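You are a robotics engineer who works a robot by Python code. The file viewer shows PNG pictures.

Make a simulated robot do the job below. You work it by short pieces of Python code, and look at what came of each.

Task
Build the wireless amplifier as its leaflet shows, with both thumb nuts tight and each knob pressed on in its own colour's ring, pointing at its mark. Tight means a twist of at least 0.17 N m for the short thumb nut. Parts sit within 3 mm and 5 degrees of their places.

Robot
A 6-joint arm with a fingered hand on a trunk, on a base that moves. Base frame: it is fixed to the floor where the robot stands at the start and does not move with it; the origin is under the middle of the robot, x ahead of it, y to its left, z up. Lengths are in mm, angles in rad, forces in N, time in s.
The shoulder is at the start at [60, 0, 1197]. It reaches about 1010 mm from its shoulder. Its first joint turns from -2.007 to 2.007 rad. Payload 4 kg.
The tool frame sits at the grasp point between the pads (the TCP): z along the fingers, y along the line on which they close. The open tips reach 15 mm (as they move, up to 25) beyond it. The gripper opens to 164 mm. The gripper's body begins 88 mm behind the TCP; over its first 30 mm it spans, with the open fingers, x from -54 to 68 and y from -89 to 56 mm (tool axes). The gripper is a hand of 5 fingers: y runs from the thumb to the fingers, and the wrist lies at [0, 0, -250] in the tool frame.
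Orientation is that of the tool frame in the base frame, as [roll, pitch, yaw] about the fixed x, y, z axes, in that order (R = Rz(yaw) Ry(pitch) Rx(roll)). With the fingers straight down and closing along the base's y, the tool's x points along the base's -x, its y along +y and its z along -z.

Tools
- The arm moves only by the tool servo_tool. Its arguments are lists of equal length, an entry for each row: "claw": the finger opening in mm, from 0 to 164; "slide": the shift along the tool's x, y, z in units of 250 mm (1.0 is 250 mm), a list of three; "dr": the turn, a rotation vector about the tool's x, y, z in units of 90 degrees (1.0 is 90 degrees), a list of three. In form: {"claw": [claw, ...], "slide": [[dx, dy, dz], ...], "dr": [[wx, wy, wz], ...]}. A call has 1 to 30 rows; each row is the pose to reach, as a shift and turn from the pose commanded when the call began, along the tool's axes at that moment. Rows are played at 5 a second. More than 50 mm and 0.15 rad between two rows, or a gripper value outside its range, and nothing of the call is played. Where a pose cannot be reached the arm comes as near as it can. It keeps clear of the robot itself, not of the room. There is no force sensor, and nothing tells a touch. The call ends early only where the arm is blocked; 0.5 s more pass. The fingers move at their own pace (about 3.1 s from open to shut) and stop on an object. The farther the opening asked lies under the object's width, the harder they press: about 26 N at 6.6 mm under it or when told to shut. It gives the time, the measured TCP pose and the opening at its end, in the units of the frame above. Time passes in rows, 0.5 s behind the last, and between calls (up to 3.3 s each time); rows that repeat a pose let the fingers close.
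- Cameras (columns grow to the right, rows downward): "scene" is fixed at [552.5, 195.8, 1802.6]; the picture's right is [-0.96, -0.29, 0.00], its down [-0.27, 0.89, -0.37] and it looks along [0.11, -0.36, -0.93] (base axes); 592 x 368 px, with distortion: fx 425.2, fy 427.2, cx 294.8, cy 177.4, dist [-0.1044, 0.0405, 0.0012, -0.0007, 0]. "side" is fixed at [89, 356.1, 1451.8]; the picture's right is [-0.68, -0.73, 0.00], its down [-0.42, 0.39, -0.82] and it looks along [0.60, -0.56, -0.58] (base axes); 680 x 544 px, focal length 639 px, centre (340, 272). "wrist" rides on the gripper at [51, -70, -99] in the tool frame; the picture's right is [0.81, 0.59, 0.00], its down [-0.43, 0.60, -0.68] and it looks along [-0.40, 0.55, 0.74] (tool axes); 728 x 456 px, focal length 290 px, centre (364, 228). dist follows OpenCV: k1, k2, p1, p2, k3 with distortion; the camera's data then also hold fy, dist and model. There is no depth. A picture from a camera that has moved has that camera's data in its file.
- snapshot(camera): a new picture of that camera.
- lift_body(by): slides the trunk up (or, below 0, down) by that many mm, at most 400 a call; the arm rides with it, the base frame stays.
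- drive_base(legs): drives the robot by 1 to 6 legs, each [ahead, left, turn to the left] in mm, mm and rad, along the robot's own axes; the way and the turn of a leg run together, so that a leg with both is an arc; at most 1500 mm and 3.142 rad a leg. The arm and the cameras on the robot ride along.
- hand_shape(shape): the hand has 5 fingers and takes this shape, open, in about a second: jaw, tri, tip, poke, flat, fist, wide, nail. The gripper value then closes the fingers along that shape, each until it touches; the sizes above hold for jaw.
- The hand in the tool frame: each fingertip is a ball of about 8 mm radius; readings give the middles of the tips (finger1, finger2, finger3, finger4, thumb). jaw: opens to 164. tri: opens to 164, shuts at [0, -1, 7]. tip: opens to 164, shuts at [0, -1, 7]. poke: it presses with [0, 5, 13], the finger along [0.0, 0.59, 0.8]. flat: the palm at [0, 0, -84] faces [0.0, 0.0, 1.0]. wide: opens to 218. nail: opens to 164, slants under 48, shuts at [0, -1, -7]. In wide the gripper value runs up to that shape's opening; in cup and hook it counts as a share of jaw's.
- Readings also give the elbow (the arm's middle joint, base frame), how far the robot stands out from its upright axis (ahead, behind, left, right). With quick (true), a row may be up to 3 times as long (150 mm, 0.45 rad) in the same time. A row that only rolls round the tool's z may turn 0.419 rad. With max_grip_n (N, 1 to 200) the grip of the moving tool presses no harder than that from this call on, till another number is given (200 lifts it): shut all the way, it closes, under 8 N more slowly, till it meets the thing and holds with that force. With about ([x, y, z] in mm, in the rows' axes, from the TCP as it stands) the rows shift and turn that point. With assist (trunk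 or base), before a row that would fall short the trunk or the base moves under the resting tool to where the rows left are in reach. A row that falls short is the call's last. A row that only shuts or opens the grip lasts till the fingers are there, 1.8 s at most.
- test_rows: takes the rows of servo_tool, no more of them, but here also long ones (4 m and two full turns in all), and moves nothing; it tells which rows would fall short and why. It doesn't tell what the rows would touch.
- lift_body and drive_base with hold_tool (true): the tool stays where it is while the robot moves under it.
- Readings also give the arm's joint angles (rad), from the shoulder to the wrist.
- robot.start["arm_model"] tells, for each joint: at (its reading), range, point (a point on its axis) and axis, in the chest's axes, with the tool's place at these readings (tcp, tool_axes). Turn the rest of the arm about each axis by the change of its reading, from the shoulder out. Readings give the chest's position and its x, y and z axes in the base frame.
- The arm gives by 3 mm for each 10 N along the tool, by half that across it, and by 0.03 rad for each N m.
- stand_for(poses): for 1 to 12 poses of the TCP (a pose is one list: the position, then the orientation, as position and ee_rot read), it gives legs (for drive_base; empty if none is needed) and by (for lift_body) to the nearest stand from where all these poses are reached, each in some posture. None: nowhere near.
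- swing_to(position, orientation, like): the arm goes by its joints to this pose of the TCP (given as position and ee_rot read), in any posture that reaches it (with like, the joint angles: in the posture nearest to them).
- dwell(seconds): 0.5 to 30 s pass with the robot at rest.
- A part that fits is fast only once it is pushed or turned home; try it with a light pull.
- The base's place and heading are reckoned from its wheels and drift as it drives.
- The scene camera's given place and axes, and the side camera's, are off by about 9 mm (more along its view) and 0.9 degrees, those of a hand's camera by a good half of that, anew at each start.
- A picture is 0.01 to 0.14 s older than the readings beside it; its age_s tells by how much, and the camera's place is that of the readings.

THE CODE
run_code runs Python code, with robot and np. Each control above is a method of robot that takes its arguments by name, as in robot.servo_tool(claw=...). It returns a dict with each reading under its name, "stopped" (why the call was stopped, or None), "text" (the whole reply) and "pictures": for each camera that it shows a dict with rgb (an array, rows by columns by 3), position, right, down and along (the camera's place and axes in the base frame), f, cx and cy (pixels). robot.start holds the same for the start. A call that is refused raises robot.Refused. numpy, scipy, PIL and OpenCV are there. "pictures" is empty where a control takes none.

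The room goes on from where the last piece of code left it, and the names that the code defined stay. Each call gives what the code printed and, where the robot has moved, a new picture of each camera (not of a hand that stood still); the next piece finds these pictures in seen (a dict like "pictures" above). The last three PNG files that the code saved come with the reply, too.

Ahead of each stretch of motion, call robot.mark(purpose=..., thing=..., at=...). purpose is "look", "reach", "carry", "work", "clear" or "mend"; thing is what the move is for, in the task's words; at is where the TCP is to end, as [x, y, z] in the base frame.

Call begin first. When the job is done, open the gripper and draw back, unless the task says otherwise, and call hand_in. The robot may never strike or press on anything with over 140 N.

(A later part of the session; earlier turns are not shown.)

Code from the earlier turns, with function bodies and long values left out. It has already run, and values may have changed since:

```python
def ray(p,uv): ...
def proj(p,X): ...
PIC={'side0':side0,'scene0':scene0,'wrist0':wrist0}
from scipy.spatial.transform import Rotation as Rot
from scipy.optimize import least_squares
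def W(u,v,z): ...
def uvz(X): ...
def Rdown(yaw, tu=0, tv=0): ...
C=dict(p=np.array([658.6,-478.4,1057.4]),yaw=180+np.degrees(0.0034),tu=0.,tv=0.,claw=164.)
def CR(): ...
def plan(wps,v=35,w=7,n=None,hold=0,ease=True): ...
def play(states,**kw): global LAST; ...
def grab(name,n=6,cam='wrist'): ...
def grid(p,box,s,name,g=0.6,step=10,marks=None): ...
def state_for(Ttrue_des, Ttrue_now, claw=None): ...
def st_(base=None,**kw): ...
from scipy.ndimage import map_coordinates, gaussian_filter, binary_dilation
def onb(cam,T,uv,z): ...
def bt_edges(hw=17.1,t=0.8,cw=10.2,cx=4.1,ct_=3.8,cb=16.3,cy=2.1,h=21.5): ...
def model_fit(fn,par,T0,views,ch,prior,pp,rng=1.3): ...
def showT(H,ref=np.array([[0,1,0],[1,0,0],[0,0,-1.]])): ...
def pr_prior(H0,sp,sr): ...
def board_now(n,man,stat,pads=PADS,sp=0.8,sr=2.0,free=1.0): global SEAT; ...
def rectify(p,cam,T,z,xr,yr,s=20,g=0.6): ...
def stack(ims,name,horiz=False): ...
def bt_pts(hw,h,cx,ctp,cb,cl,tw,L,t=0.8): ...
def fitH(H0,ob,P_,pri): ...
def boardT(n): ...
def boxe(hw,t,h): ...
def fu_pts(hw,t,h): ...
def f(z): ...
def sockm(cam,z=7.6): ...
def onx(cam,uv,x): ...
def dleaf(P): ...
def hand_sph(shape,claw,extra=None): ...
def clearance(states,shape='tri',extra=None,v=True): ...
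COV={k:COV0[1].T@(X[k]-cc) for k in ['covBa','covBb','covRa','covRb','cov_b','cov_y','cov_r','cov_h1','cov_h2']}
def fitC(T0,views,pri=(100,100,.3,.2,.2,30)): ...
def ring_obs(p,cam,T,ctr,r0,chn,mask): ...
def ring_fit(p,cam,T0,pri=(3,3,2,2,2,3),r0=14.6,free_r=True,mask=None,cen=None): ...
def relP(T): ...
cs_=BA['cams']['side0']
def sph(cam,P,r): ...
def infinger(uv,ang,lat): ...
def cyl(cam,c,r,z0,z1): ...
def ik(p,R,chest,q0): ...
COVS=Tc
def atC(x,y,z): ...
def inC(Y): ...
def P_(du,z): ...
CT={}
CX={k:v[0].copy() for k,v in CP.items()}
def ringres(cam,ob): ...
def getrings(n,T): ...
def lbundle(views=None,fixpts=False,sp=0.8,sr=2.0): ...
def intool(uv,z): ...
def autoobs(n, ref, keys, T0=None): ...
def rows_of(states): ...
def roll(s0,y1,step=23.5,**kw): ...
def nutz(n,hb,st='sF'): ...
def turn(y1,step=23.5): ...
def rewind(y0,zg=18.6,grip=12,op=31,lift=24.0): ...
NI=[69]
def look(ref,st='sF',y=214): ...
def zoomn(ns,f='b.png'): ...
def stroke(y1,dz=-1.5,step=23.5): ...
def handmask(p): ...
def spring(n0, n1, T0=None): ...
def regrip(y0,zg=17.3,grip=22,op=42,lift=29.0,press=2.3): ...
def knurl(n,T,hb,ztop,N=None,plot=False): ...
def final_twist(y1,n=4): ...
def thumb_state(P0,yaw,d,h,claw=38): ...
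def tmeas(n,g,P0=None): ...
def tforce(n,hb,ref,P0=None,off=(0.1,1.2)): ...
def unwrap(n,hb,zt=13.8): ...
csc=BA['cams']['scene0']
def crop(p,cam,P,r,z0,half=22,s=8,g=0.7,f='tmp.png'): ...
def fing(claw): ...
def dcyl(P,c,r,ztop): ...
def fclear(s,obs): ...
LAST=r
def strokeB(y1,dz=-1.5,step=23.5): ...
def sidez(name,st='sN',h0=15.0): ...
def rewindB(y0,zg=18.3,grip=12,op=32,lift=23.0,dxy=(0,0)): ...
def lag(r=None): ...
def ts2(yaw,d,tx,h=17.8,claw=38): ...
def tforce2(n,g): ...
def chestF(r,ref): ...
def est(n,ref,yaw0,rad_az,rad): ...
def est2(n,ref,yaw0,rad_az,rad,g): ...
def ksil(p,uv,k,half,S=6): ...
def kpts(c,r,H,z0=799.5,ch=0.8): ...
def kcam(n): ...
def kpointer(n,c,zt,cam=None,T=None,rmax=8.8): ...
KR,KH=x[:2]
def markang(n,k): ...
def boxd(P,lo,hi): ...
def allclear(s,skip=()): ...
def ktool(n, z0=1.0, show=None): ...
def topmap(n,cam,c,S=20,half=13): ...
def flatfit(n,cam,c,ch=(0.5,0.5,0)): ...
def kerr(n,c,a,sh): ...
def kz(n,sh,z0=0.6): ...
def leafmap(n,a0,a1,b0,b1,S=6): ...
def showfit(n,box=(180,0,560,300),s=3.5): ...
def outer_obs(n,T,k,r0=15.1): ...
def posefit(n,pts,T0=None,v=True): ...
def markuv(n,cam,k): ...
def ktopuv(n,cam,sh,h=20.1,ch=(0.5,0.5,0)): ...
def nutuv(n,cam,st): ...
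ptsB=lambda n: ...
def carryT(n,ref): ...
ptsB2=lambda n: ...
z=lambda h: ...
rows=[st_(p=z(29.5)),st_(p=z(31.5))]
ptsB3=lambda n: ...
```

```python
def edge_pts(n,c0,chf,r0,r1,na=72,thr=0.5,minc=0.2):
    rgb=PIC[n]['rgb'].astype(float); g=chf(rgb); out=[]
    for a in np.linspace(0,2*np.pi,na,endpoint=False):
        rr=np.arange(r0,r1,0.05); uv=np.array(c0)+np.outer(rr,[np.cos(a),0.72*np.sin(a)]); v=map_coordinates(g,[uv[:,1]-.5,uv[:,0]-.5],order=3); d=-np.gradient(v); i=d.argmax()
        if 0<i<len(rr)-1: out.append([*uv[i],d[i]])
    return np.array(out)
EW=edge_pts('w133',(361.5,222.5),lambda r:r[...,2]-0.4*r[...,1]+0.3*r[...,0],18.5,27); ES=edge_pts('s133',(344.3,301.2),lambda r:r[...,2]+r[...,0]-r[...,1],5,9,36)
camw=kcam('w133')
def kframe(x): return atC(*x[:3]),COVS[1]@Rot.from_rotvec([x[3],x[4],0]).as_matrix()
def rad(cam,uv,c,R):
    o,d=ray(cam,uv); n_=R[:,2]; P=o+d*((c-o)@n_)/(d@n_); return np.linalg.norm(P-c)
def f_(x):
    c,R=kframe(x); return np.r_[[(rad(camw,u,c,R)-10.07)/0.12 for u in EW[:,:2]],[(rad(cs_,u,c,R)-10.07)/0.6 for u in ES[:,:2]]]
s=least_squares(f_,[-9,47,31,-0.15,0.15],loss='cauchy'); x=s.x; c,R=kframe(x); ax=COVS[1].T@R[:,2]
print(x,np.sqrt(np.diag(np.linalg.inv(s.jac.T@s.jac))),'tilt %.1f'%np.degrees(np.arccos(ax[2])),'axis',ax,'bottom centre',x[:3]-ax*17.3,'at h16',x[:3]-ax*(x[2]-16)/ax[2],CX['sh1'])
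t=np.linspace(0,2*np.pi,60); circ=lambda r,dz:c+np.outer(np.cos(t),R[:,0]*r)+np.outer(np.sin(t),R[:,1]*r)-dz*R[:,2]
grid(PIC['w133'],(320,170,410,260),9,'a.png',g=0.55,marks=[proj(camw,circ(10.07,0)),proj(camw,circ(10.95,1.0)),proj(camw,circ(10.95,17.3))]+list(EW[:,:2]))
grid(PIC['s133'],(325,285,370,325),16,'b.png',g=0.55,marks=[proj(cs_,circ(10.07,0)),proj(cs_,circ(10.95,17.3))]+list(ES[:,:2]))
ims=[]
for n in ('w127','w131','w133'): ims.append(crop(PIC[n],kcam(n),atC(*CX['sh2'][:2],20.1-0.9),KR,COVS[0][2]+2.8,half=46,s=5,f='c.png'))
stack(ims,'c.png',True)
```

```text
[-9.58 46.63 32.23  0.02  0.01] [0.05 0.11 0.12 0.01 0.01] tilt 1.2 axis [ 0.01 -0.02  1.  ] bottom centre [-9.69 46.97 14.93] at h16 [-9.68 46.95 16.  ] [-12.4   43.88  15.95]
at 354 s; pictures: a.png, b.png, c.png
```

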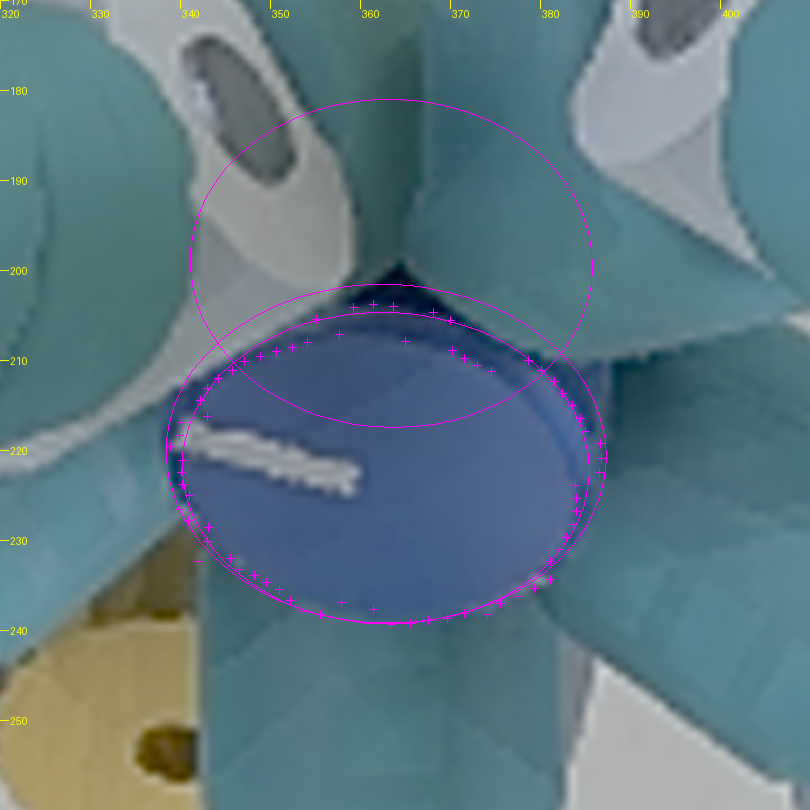

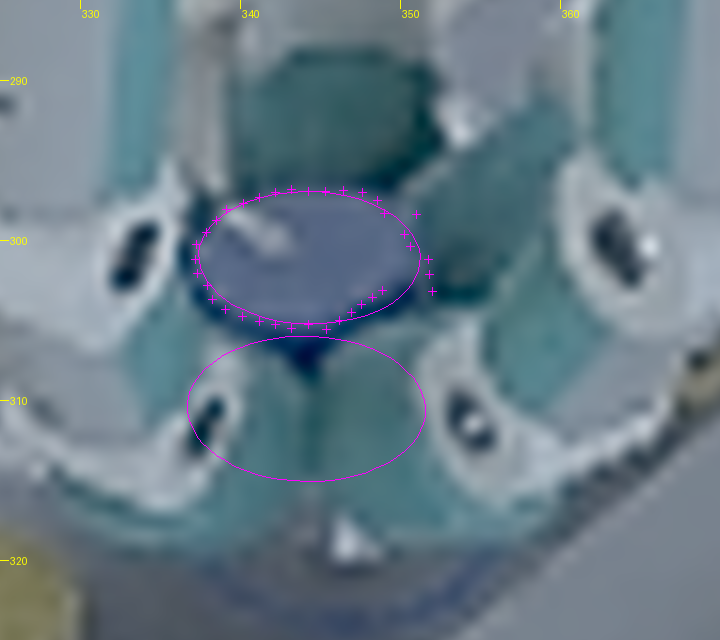

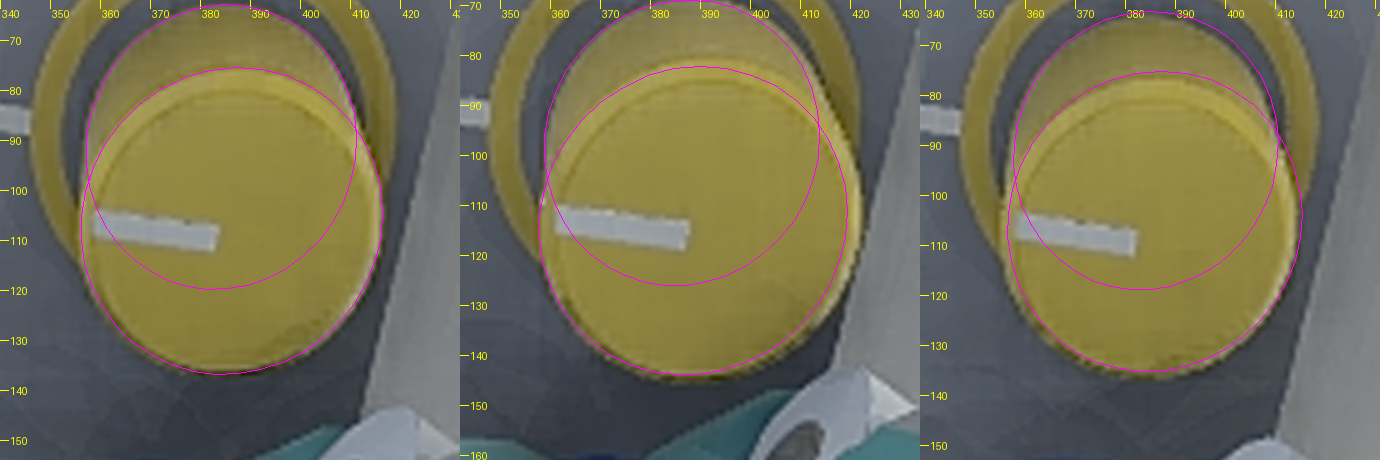

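```python
def edge_in(n,c0,r0,r1,na=72,asp=0.72,thr=2.5):
    rgb=PIC[n]['rgb'].astype(float); g=rgb[...,0]*0.4+rgb[...,2]*0.6; out=[]
    for a in np.linspace(0,2*np.pi,na,endpoint=False):
        rr=np.arange(r0,r1,0.05); uv=np.array(c0)+np.outer(rr,[np.cos(a),asp*np.sin(a)]); v=map_coordinates(g,[uv[:,1]-.5,uv[:,0]-.5],order=3); d=-np.gradient(v)/0.05
        if v[:20].std()>2.0: continue
        pk=[i for i in range(1,len(rr)-1) if d[i]>thr and d[i]>=d[i-1] and d[i]>=d[i+1]]
        if pk: out.append(uv[pk[0]])
    return np.array(out)
def fitpose(n,c0,x0,side=None,r=10.07):
    EW=edge_in(n,c0,18.5,27,thr=4); camw=kcam(n)
    def f_(x):
        c,R=kframe(x); e=[(rad(camw,u,c,R)-r)/0.12 for u in EW]
        if side is not None: e+=list((proj(cs_,c)-side)/0.25)
        return np.array(e)
    s=least_squares(f_,x0,loss='cauchy'); x=s.x; c,R=kframe(x); ax=COVS[1].T@R[:,2]
    print(n,len(EW),x.round(2),'tilt %.1f'%np.degrees(np.arccos(ax[2])),'axis',ax.round(3),'bottom centre',x[:3]-ax*17.3,'mad',np.median(abs(s.fun)).round(2)); return x,EW
x7,E7=fitpose('w127',(371.3,216.5),[-12,44,28,0,0]); x8,E8=fitpose('w131',(373,215.5),[-12,44,24,0,0])
x,EW=fitpose('w133',(362,223),[-9,47,31,0,0.1]); x,EW=fitpose('w133',(362,223),[-9,47,31,0,0.1],side=np.array([344.2,301.1])); c,R=kframe(x)
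grid(PIC['w133'],(320,170,410,260),9,'a.png',g=0.55,marks=[proj(camw,circ(10.07,0)),proj(camw,circ(10.95,1.0)),proj(camw,circ(10.95,17.3))]+list(EW))
grid(PIC['s133'],(325,285,370,325),16,'b.png',g=0.55,marks=[proj(cs_,circ(10.07,0)),proj(cs_,circ(10.95,1)),proj(cs_,circ(10.95,17.3))])
```

```text
w127 69 [-13.    46.4   26.21   0.01  -0.01] tilt 0.8 axis [-0.01 -0.01  1.  ] bottom centre [-12.8   46.55   8.91] mad 0.45
w131 64 [-13.1   44.14  23.59   0.03   0.01] tilt 1.6 axis [ 0.01 -0.03  1.  ] bottom centre [-13.26  44.61   6.3 ] mad 0.81
w133 65 [-9.45 49.65 29.61 -0.06  0.12] tilt 7.8 axis [0.12 0.06 0.99] bottom centre [-11.56  48.62  12.47] mad 0.94
w133 65 [-9.43 49.46 29.83 -0.06  0.12] tilt 7.8 axis [0.12 0.06 0.99] bottom centre [-11.53  48.37  12.7 ] mad 0.91
at 354 s; pictures: a.png, b.png
```

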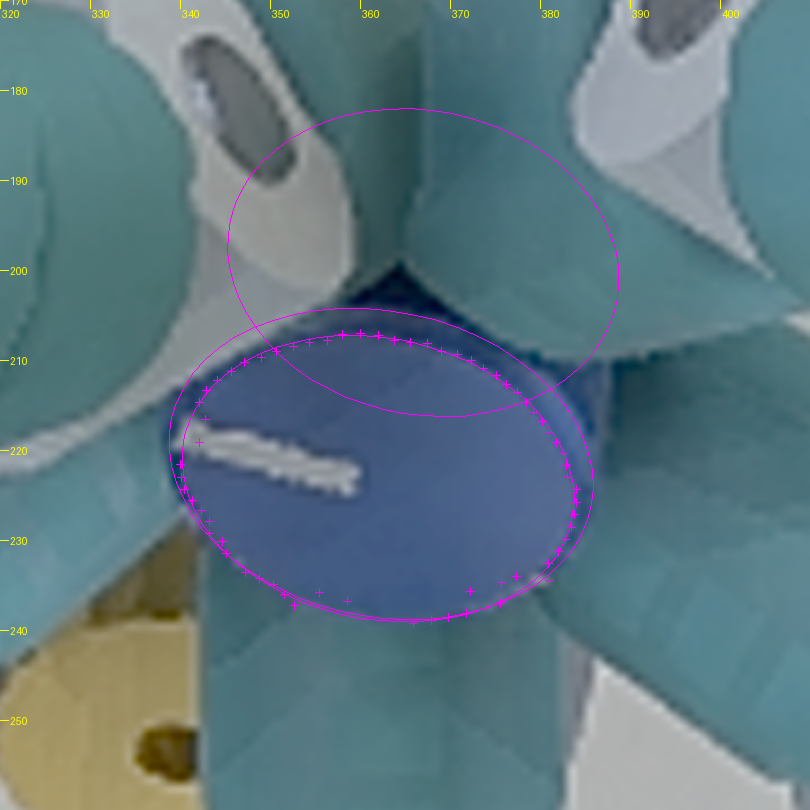

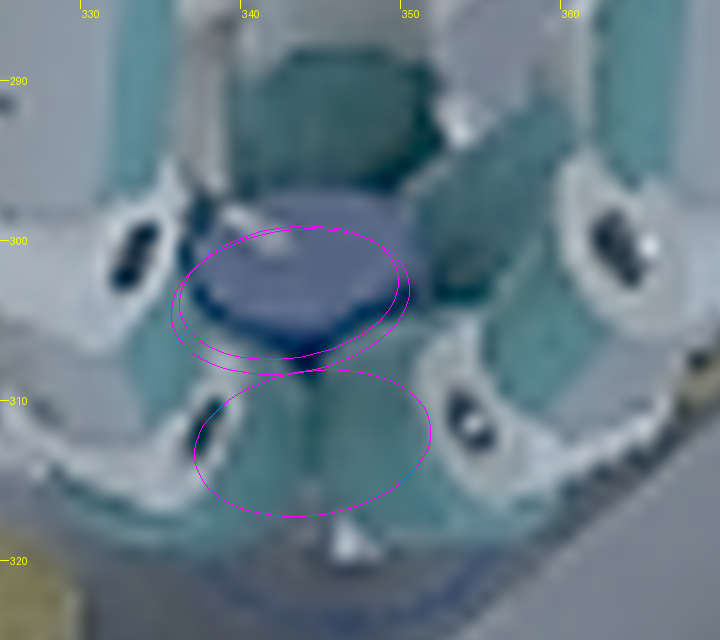

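```python
for r_ in (9.85,9.9):
    fitpose('w127',(371.3,216.5),[-12,44,28,0,0],r=r_); fitpose('w126',(371.3,216.5),[-12,42,37,0,0],r=r_); fitpose('w129',(371.5,218),[-12,44,20,0,0],r=r_); fitpose('w133',(362,223),[-9,47,32,-.06,0.12],r=r_)
x,EW=fitpose('w133',(362,223),[-9.3,47.3,32,-.06,0.12],side=np.array([344.4,300.9]),r=9.87); c,R=kframe(x); print(proj(cs_,c))
grid(PIC['w133'],(320,170,410,260),9,'a.png',g=0.55,marks=[proj(camw,circ(9.87,0)),proj(camw,circ(10.95,1.0)),proj(camw,circ(10.95,17.3))])
grid(PIC['s133'],(325,285,370,325),16,'b.png',g=0.55,marks=[proj(cs_,circ(10.07,0)),proj(cs_,circ(10.95,17.3))]+cyl(cs_,atC(*CX['sh1']),3,COVS[0][2],COVS[0][2]+16))
# yellow knob silhouette on the far side, for the board's place
for n in ('w127','w129','w131','w133'):
    cam=kcam(n); img=PIC[n]['rgb'].astype(float)@np.array([.5,.5,-1]); c0=atC(*CX['sh2'][:2],19.2); pts=[]
    for a in np.radians(np.arange(35,146,5)):
        rr=np.arange(9.8,12.6,0.03); uv=proj(cam,c0+np.outer(rr,COVS[1]@[np.cos(a),np.sin(a),0])); v=map_coordinates(img,[uv[:,1]-.5,uv[:,0]-.5],order=1); hi,lo=v[:10].mean(),v[-10:].mean()
        if hi-lo>25: pts.append(rr[np.nonzero(v>(hi+lo)/2)[0][-1]]*np.array([np.cos(a),np.sin(a)]))
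    pts=np.array(pts); s=least_squares(lambda x:np.linalg.norm(pts-x,axis=1)-10.95,[0,0],loss='soft_l1',f_scale=.1); print(n,len(pts),s.x)
```

```text
w127 69 [-12.73  44.54  28.4    0.01  -0.01] tilt 0.8 axis [-0.01 -0.01  1.  ] bottom centre [-12.53  44.69  11.1 ] mad 0.44
w126 72 [-11.93  41.88  38.12   0.    -0.02] tilt 1.3 axis [-0.02 -0.    1.  ] bottom centre [-11.56  41.94  20.83] mad 0.65
w129 67 [-12.41  44.41  19.35   0.02   0.01] tilt 1.3 axis [ 0.01 -0.02  1.  ] bottom centre [-12.58  44.76   2.05] mad 0.74
w133 65 [-9.26 47.73 31.79 -0.06  0.12] tilt 7.8 axis [0.12 0.06 0.99] bottom centre [-11.37  46.7   14.65] mad 0.93
w127 69 [-12.8   44.96  27.9    0.01  -0.01] tilt 0.8 axis [-0.01 -0.01  1.  ] bottom centre [-12.59  45.11  10.6 ] mad 0.45
w126 72 [-12.    42.3   37.63   0.    -0.02] tilt 1.3 axis [-0.02 -0.    1.  ] bottom centre [-11.63  42.36  20.33] mad 0.66
w129 67 [-12.5   44.83  18.85   0.02   0.01] tilt 1.3 axis [ 0.01 -0.02  1.  ] bottom centre [-12.67  45.18   1.56] mad 0.75
w133 65 [-9.31 48.17 31.3  -0.06  0.12] tilt 7.8 axis [0.12 0.06 0.99] bottom centre [-11.41  47.13  14.16] mad 0.93
w133 65 [-9.23 47.36 32.21 -0.07  0.12] tilt 8.0 axis [0.12 0.07 0.99] bottom centre [-11.31  46.18  15.08] mad 1.01
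[343.85 301.23]
w127 23 [ 0.05 -0.04]
w129 23 [ 0.04 -0.37]
w131 23 [-0.52  0.32]
w133 23 [0.2  0.43]
at 354 s; pictures: a.png, b.png
```

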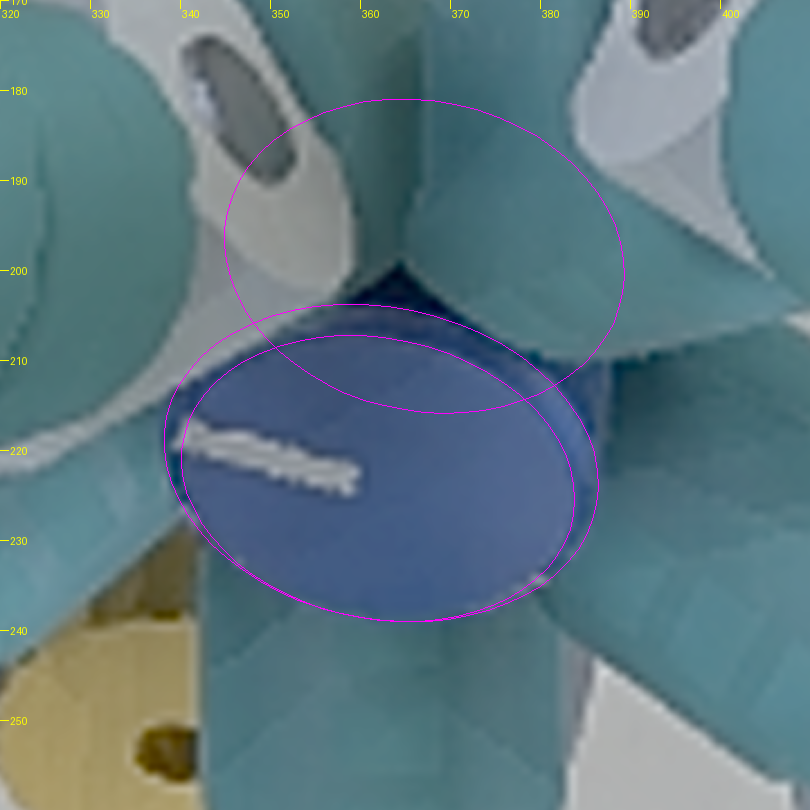

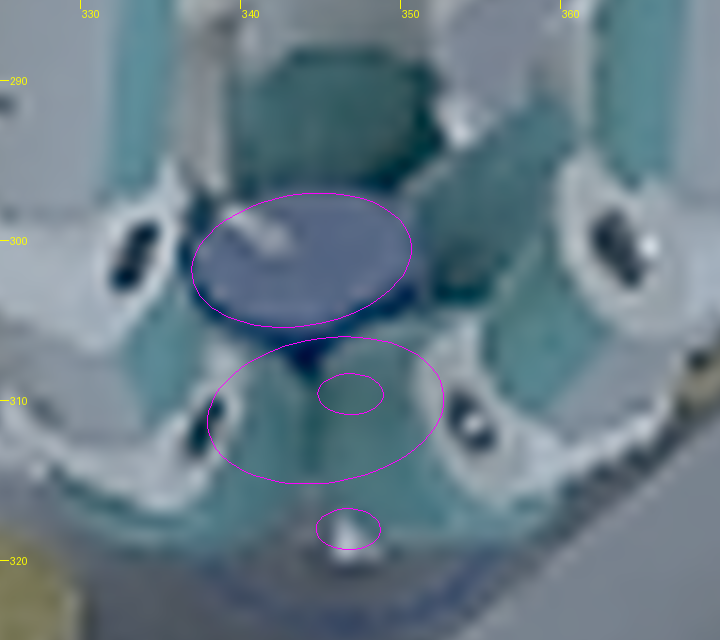

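```python
SH1=CX['sh1']+[0.2,0.4,0]
def upright(n,x,hb,frac=1.0,dyaw=0):
    c,R=kframe(x); ax=R[:,2]; B=c-ax*17.3; T=CT[n]
    v=np.cross(ax,[0,0,1.]); Q=Rot.from_euler('z',dyaw,degrees=True).as_matrix()@Rot.from_rotvec(v/np.linalg.norm(v)*np.arcsin(np.linalg.norm(v))*frac).as_matrix()
    Bd=atC(*SH1[:2],hb); Bd=B+(Bd-B)*[frac,frac,1]
    d=state_for((Bd+Q@(T[0]-B),Q@T[1]),T); return st_(**d)
x=np.array([-9.23,47.45,32.1,-0.065,0.122])
rows=[upright('w133',x,15.2,0.35),upright('w133',x,15.2,0.75),upright('w133',x,15.0),upright('w133',x,13.5)]
for s in rows: print(inC(s[:3]),s[3:])
robot.mark(purpose='mend',thing='blue knob',at=rows[-1][:3].tolist())
play(rows); lag(); grab('w134',n=6); grab('s134',n=10,cam='side'); NI[0]=135
posefit('w134',ptsB3('w134')); posefit('w134',ptsB3('w134')); camw=kcam('w134')
x,EW=fitpose('w134',(362,223),[-12,44,31,0,0],r=9.83); c,R=kframe(x)
grid(PIC['w134'],(320,170,410,260),9,'a.png',g=0.55,marks=[proj(camw,circ(9.87,0)),proj(camw,circ(10.95,1.0)),proj(camw,circ(10.95,17.3))])
grid(PIC['s134'],(325,285,370,325),16,'b.png',g=0.55,marks=[proj(cs_,circ(10.07,0)),proj(cs_,circ(10.95,17.3))]+cyl(cs_,atC(*CX['sh1']),3,COVS[0][2],COVS[0][2]+16))
```

```text
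[-13.12  41.65  31.51] [231.48   2.44   1.33   8.  ]
[-14.27  40.4   31.32] [231.45   5.23   2.85   8.  ]
[-14.98  39.62  30.97] [231.44   6.97   3.8    8.  ]
[-14.98  39.62  29.47] [231.44   6.97   3.8    8.  ]
t355.3 stop=None cmd uvz [ 584.13 -242.44  873.75] yaw 231.4 read-cmd [-0.59  2.18  0.95] [ -1.3 -11.5   4.1] fk-cmd [-1.09  2.06 -0.3 ] [-0.3 -9.4  2.7] w 14.7
   q [-0.061, 0.85, 0.0, 2.463, -0.253, -0.307, -2.161] chest [262.2, -194.3, 1322.1] tips [[-1.6, 10.6, -6.8], [-14.5, 13.3, -4.7], [-23.3, 4.4, 4.8], [-0.2, -18.7, 0.7], [0.1, -6.8, 2.1]]
lag [-117.  -83.  -43.  -71.   -1.] R [10.7 19.7 23.7 18.7  6.8]
w134 true-cmd [0.37 0.64 0.16] tcp [-14.6   40.26  29.63] +- [0.09 0.1  0.22] {'cov_b': 29, 'cov_y': 34, 'cov_r': 9} r 15.04 [[2.6, 0.6]]
w134 true-cmd [0.37 0.64 0.15] tcp [-14.6   40.26  29.61] +- [0.09 0.1  0.22] {'cov_b': 29, 'cov_y': 34, 'cov_r': 9} r 15.04 [[2.5, 0.6]]
w134 22 [-11.86  42.89  31.76  -0.    -0.32] tilt 18.1 axis [-0.31  0.    0.95] bottom centre [-6.48 42.85 15.31] mad 3.22
at 355 s; pictures: scene, wrist, side, a.png, b.png
```

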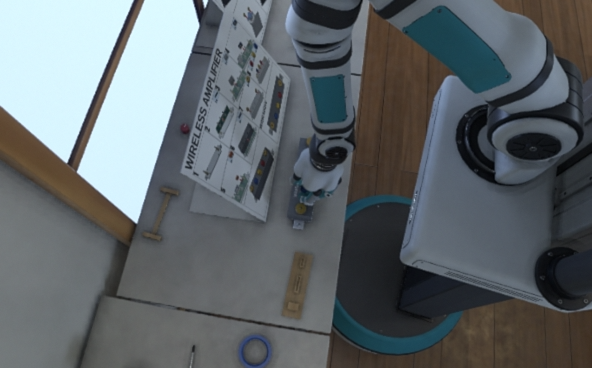

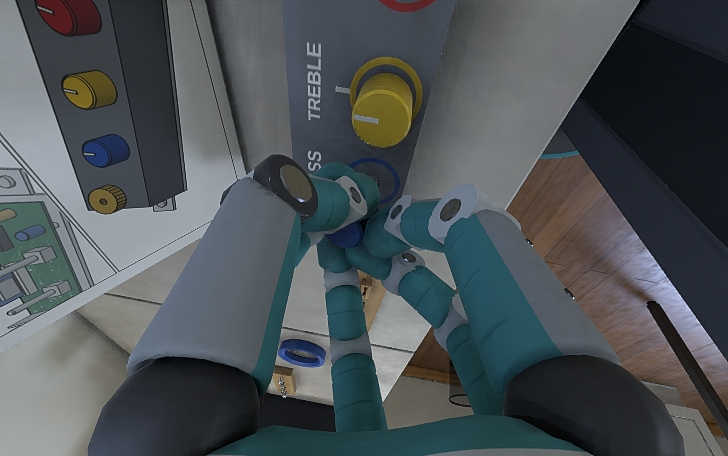

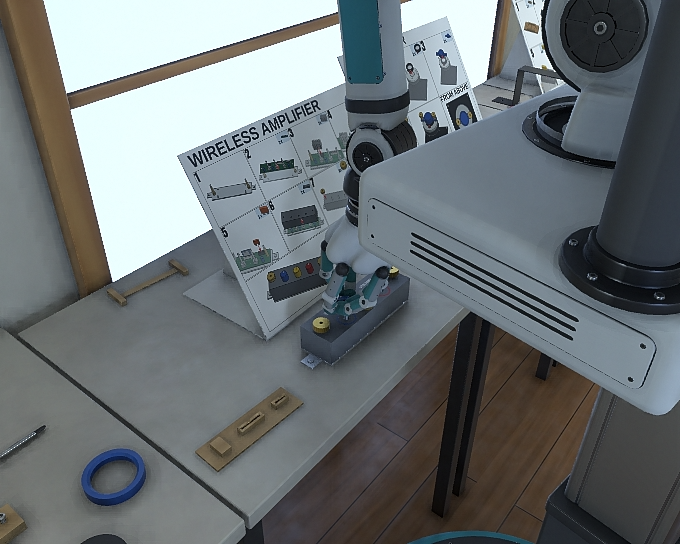

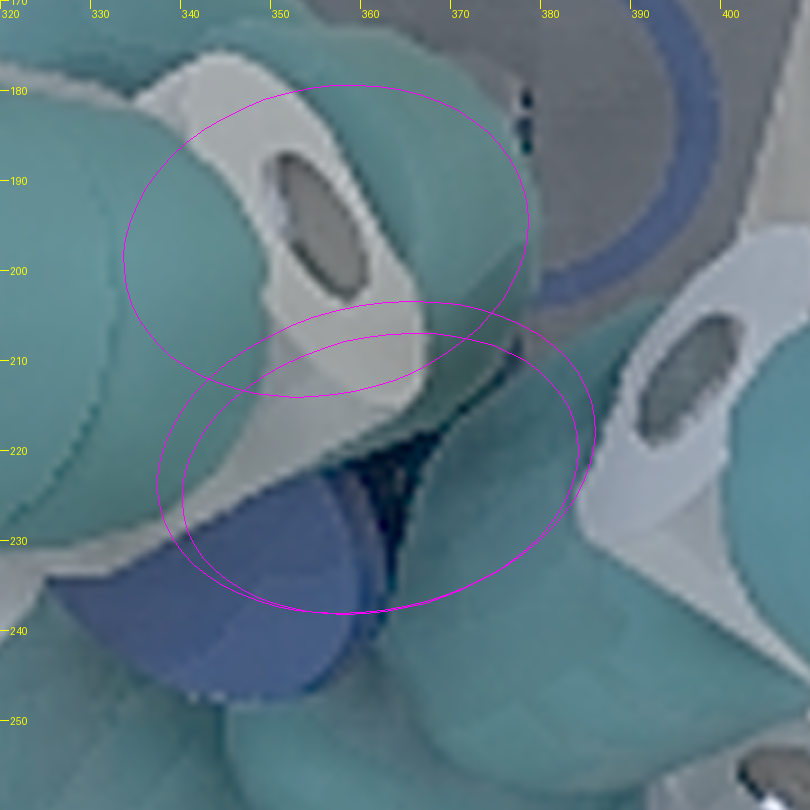

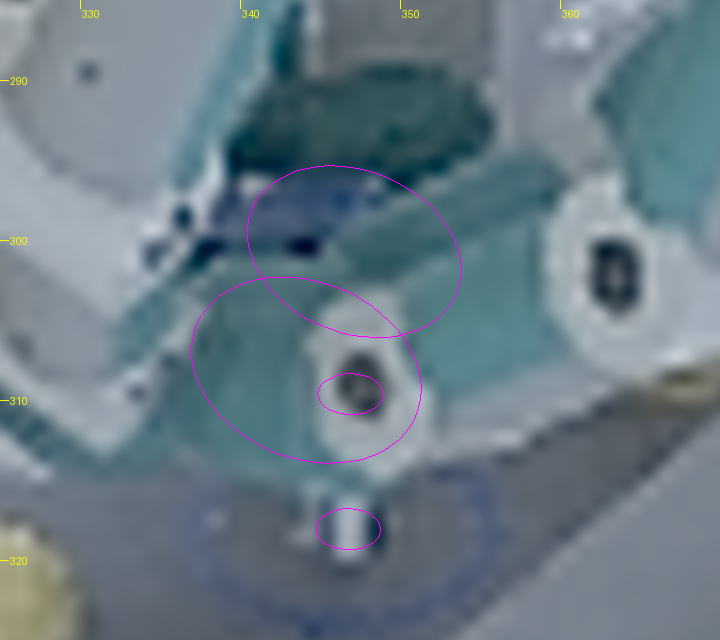

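```python
grab('w135',n=4); grab('s135',n=8,cam='side'); grab('c135',n=8,cam='scene'); NI[0]=136; CT['w135']=CT['w134']
print(np.abs(PIC['w135']['rgb'].astype(float)-PIC['w134']['rgb'].astype(float))[180:280,300:420].mean())
grid(PIC['w135'],(270,150,430,300),7,'a.png',g=0.5); grid(PIC['s135'],(315,270,385,335),14,'b.png',g=0.55); grid(PIC['c135'],(285,160,345,220),14,'c.png',g=0.6)
```

```text
1.6935833333333334
at 355 s; pictures: a.png, b.png, c.png
```

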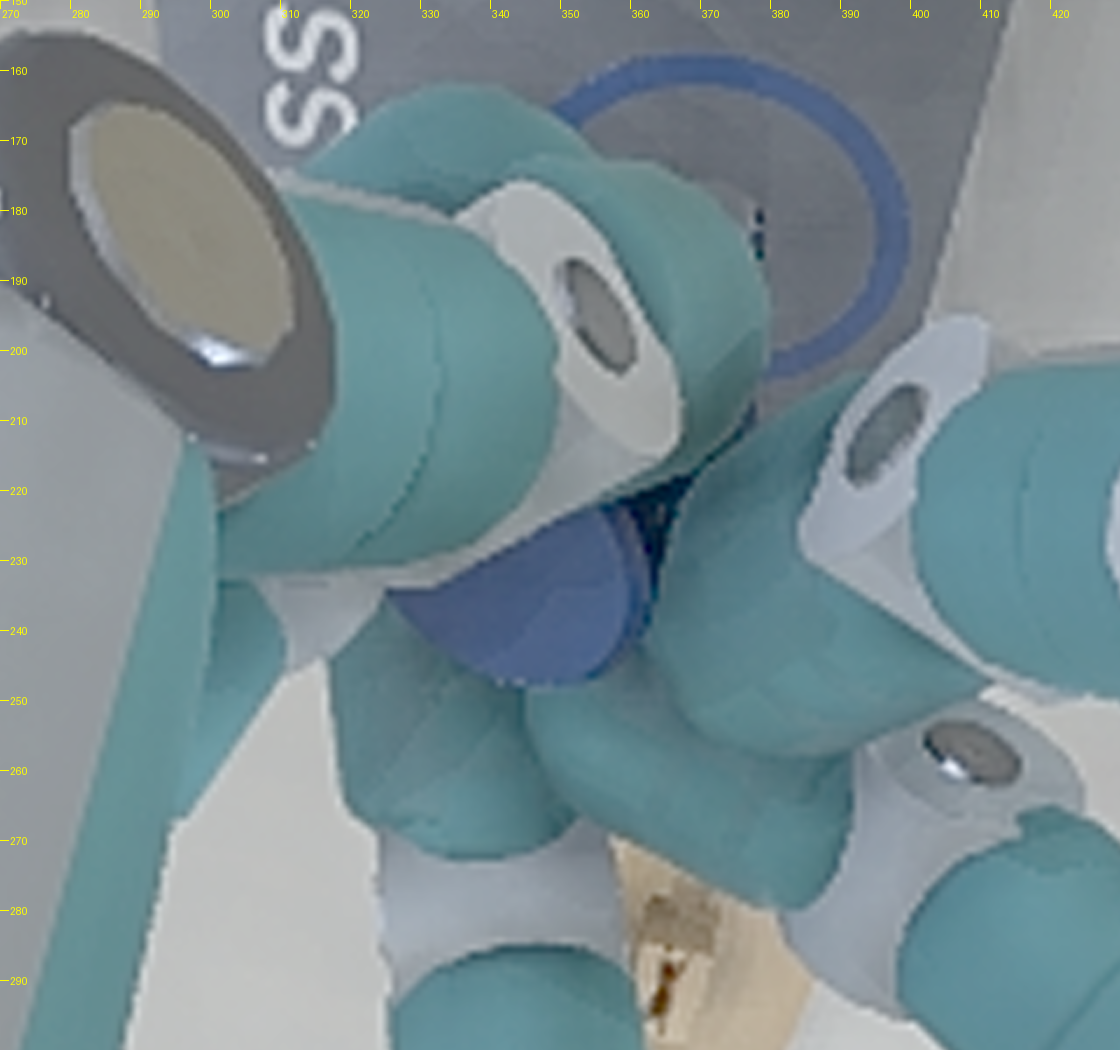

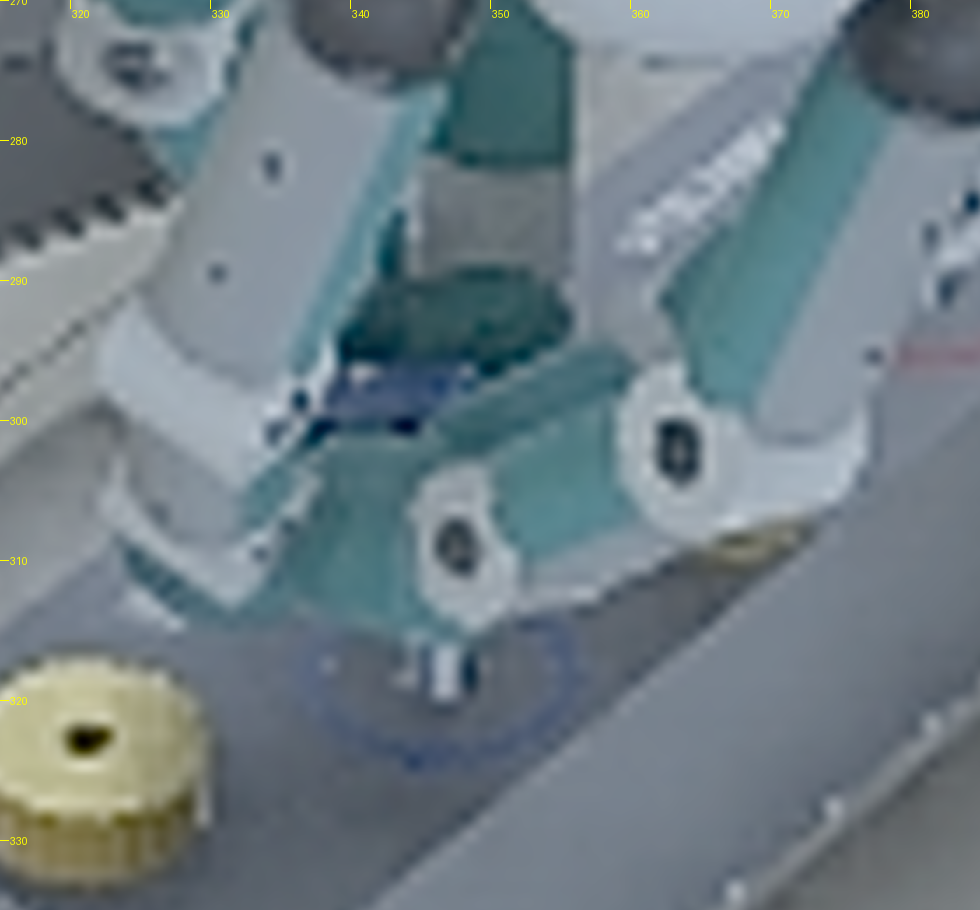

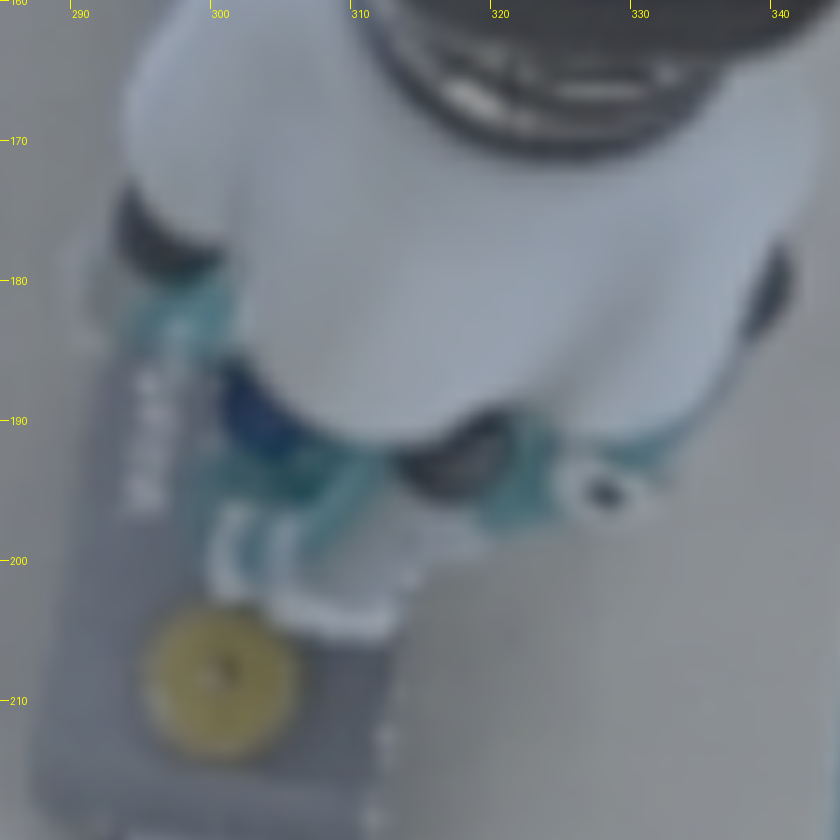

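```python
EW=np.array([(325,234.7),(328,238.7),(331.4,242.1),(335,244.7),(338.6,246.4),(345.7,248),(352.9,247.0),(357.7,242.7),(359.5,235.7),(358.4,228.6),(355.2,223.1)])
camw=kcam('w134')
def f_(x):
    c,R=kframe(x); return np.r_[[(rad(camw,u,c,R)-9.95)/0.15 for u in EW],(proj(cs_,c)-[342.3,298.8])/1.0]
for x0 in ([-3,47,33,-0.1,0.4],[-3,47,33,0.5,0.4]):
    s=least_squares(f_,x0,loss='soft_l1'); x=s.x; c,R=kframe(x); ax=COVS[1].T@R[:,2]; T=CT['w134']
    print(x,np.sqrt(np.diag(np.linalg.inv(s.jac.T@s.jac))),'cost %.1f'%s.cost,'tilt %.1f'%np.degrees(np.arccos(ax[2])),'axis',ax,'bottom',x[:3]-ax*17.3,'tool: top',T[1].T@(c-T[0]),'axis',T[1].T@R[:,2])
    if x0[3]<0: xk=x
c,R=kframe(xk)
grid(PIC['w135'],(290,180,400,280),9,'a.png',g=0.55,marks=[proj(camw,circ(9.95,0)),proj(camw,circ(10.95,1.0)),proj(camw,circ(10.95,17.3))])
grid(PIC['s135'],(325,285,370,325),16,'b.png',g=0.55,marks=[proj(cs_,circ(10.07,0)),proj(cs_,circ(10.95,17.3))])
grid(PIC['c135'],(290,175,325,210),16,'c.png',g=0.55,marks=[proj(csc,circ(10.07,0)),proj(csc,circ(10.95,17.3)),proj(csc,atC(*CX['sN'][:2],13.6))])
for tp in LAST['fingertips']:
    P=T[0]+T[1]@np.array(tp); q=R.T@(P-c); print(inC(P),'knob frame r %.1f z %.1f ang %.0f'%(np.hypot(*q[:2]),q[2],np.degrees(np.arctan2(q[1],q[0]))))
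```

```text
[-2.33 47.25 33.92  1.29  3.26] [0.1  1.35 1.14 0.14 0.05] cost 2.2 tilt 159.1 axis [-0.33  0.13 -0.93] bottom [ 3.4  44.98 50.08] tool: top [-14.2   -3.38  -2.19] axis [0.28 0.36 0.89]
[-2.33 47.25 33.92  0.13  0.34] [0.1  1.35 1.14 0.02 0.02] cost 2.2 tilt 20.9 axis [ 0.33 -0.13  0.93] bottom [-8.07 49.52 17.76] tool: top [-14.2   -3.38  -2.19] axis [-0.28 -0.36 -0.89]
[-21.53  48.69  36.09] knob frame r 18.8 z 4.5 ang -39
[-13.76  59.53  35.7 ] knob frame r 16.4 z 3.7 ang 4
[-0.1  59.55 27.94] knob frame r 12.3 z 6.5 ang 68
[-1.69 26.72 29.78] knob frame r 20.9 z 1.0 ang -137
[-9.78 35.33 27.83] knob frame r 13.8 z 6.6 ang -111
at 355 s; pictures: a.png, b.png, c.png
```

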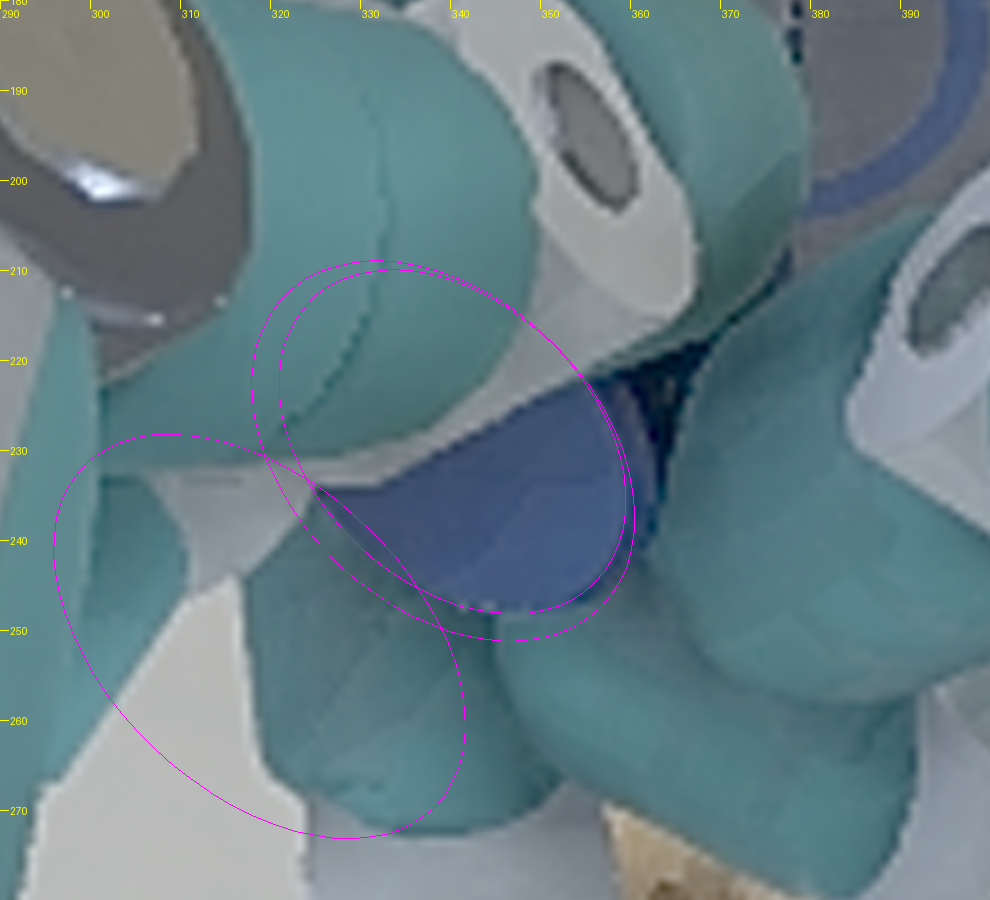

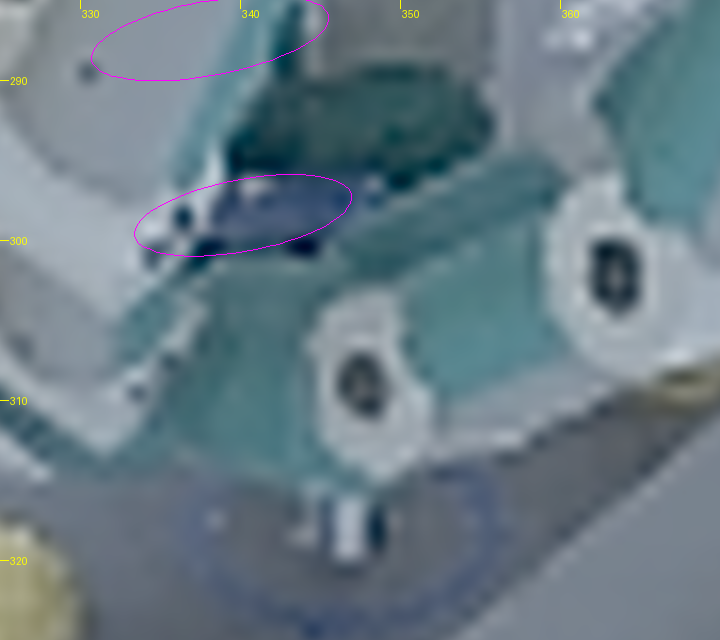

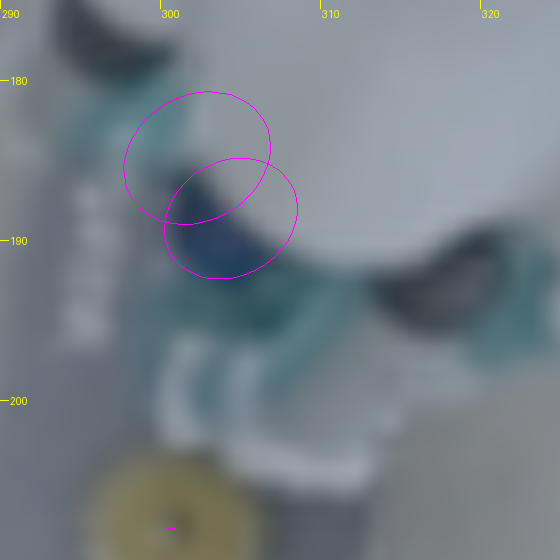

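```python
xk=np.array([-2.33,47.25,33.92,0.13,0.34]); c,R=kframe(xk); T=CT['w134']; tipsT=np.array(LAST['fingertips'])
rimT=(circ(10.95,17.3)-T[0])@T[1]; axT=T[1].T@R[:,2]; botT=T[1].T@(c-17.3*R[:,2]-T[0])
tu,tv=13.0,0.5; Rd=Rdown(C['yaw'],tu,tv); dR=T[1]@CR().T; Rt=dR@Rd
print('knob tilt',np.degrees(np.arccos((Rt@axT)[2])),'lowest rim',(rimT@Rt.T)[:,2].min(),'tips',(tipsT@Rt.T)[:,2]-9.7,'nominal tips',(fing(20)[::14]@Rt.T)[:,2]-9.7,'bottom',uvz(Rt@botT))
zt=799.5+1.2-(rimT@Rt.T)[:,2].min(); pd=W(660,-52,zt); print(zt)
pl=plan([dict(p=C['p']+[1,0,11]),dict(p=W(612,-200,891),tu=8.5,tv=3),dict(p=W(645,-115,880),tu=11,tv=1.5),dict(p=pd+[0,0,16],tu=tu,tv=tv),dict(p=pd,tu=tu,tv=tv)],v=30,w=6)
print(clearance(pl,'jaw'),[allclear(st_(s,claw=16)) for s in pl])
robot.mark(purpose='mend',thing='blue knob',at=pd.tolist())
play(pl); grab('w136',n=4); grab('s136',n=8,cam='side'); NI[0]=137
grid(PIC['w136'],(270,150,430,300),7,'a.png',g=0.5); uv=proj(cs_,pd); grid(PIC['s136'],(int(uv[0])-40,int(uv[1])-35,int(uv[0])+40,int(uv[1])+35),12,'b.png',g=0.55)
```

```text
knob tilt 14.105719124543695 lowest rim -14.295715371430541 tips [ -4.48  -4.68 -10.97  -7.4  -10.69] nominal tips [-19.12 -21.14 -17.42 -13.11 -14.16] bottom [  7.69   8.56 -11.63]
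814.9957153714306
(584,-242,883|231|94) (591,-235,888|231|93) (609,-205,890|231|78) (621,-180,890|231|66) (632,-153,887|231|55) (641,-127,882|231|49) (648,-102,875|231|48) (655,-74,860|231|46) (659,-54,840|231|48) (660,-52,824|231|49) (660,-52,814|231|47)
46.574752900197666 [('sh2', 9.4), ('sh1', 10.6), ('sN', 13.7), ('sN', 13.7), ('sN', 21.8), ('sN', 34.2), ('leaf', 43.7), ('leaf', 53.2), ('leaf', 61.1), ('leaf', 60.0), ('leaf', 58.4)]
t358.0 stop=None cmd uvz [660. -52. 815.] yaw 231.4 read-cmd [0.32 3.83 3.7 ] [ 7.9 -9.2  6.5] fk-cmd [-0.42  3.87  4.16] [  6.8 -11.4   4.8] w 12.9
   q [-0.672, 1.045, 0.0, 2.103, 0.454, -0.246, -2.251] chest [260.9, -193.3, 1323.4] tips [[10.4, -3.4, 4.1], [5.3, 9.8, 5.1], [-11.8, 17.0, 8.0], [-12.2, -15.2, 6.3], [-0.3, -13.5, 4.7]]
at 358 s; pictures: scene, wrist, side, a.png, b.png
```

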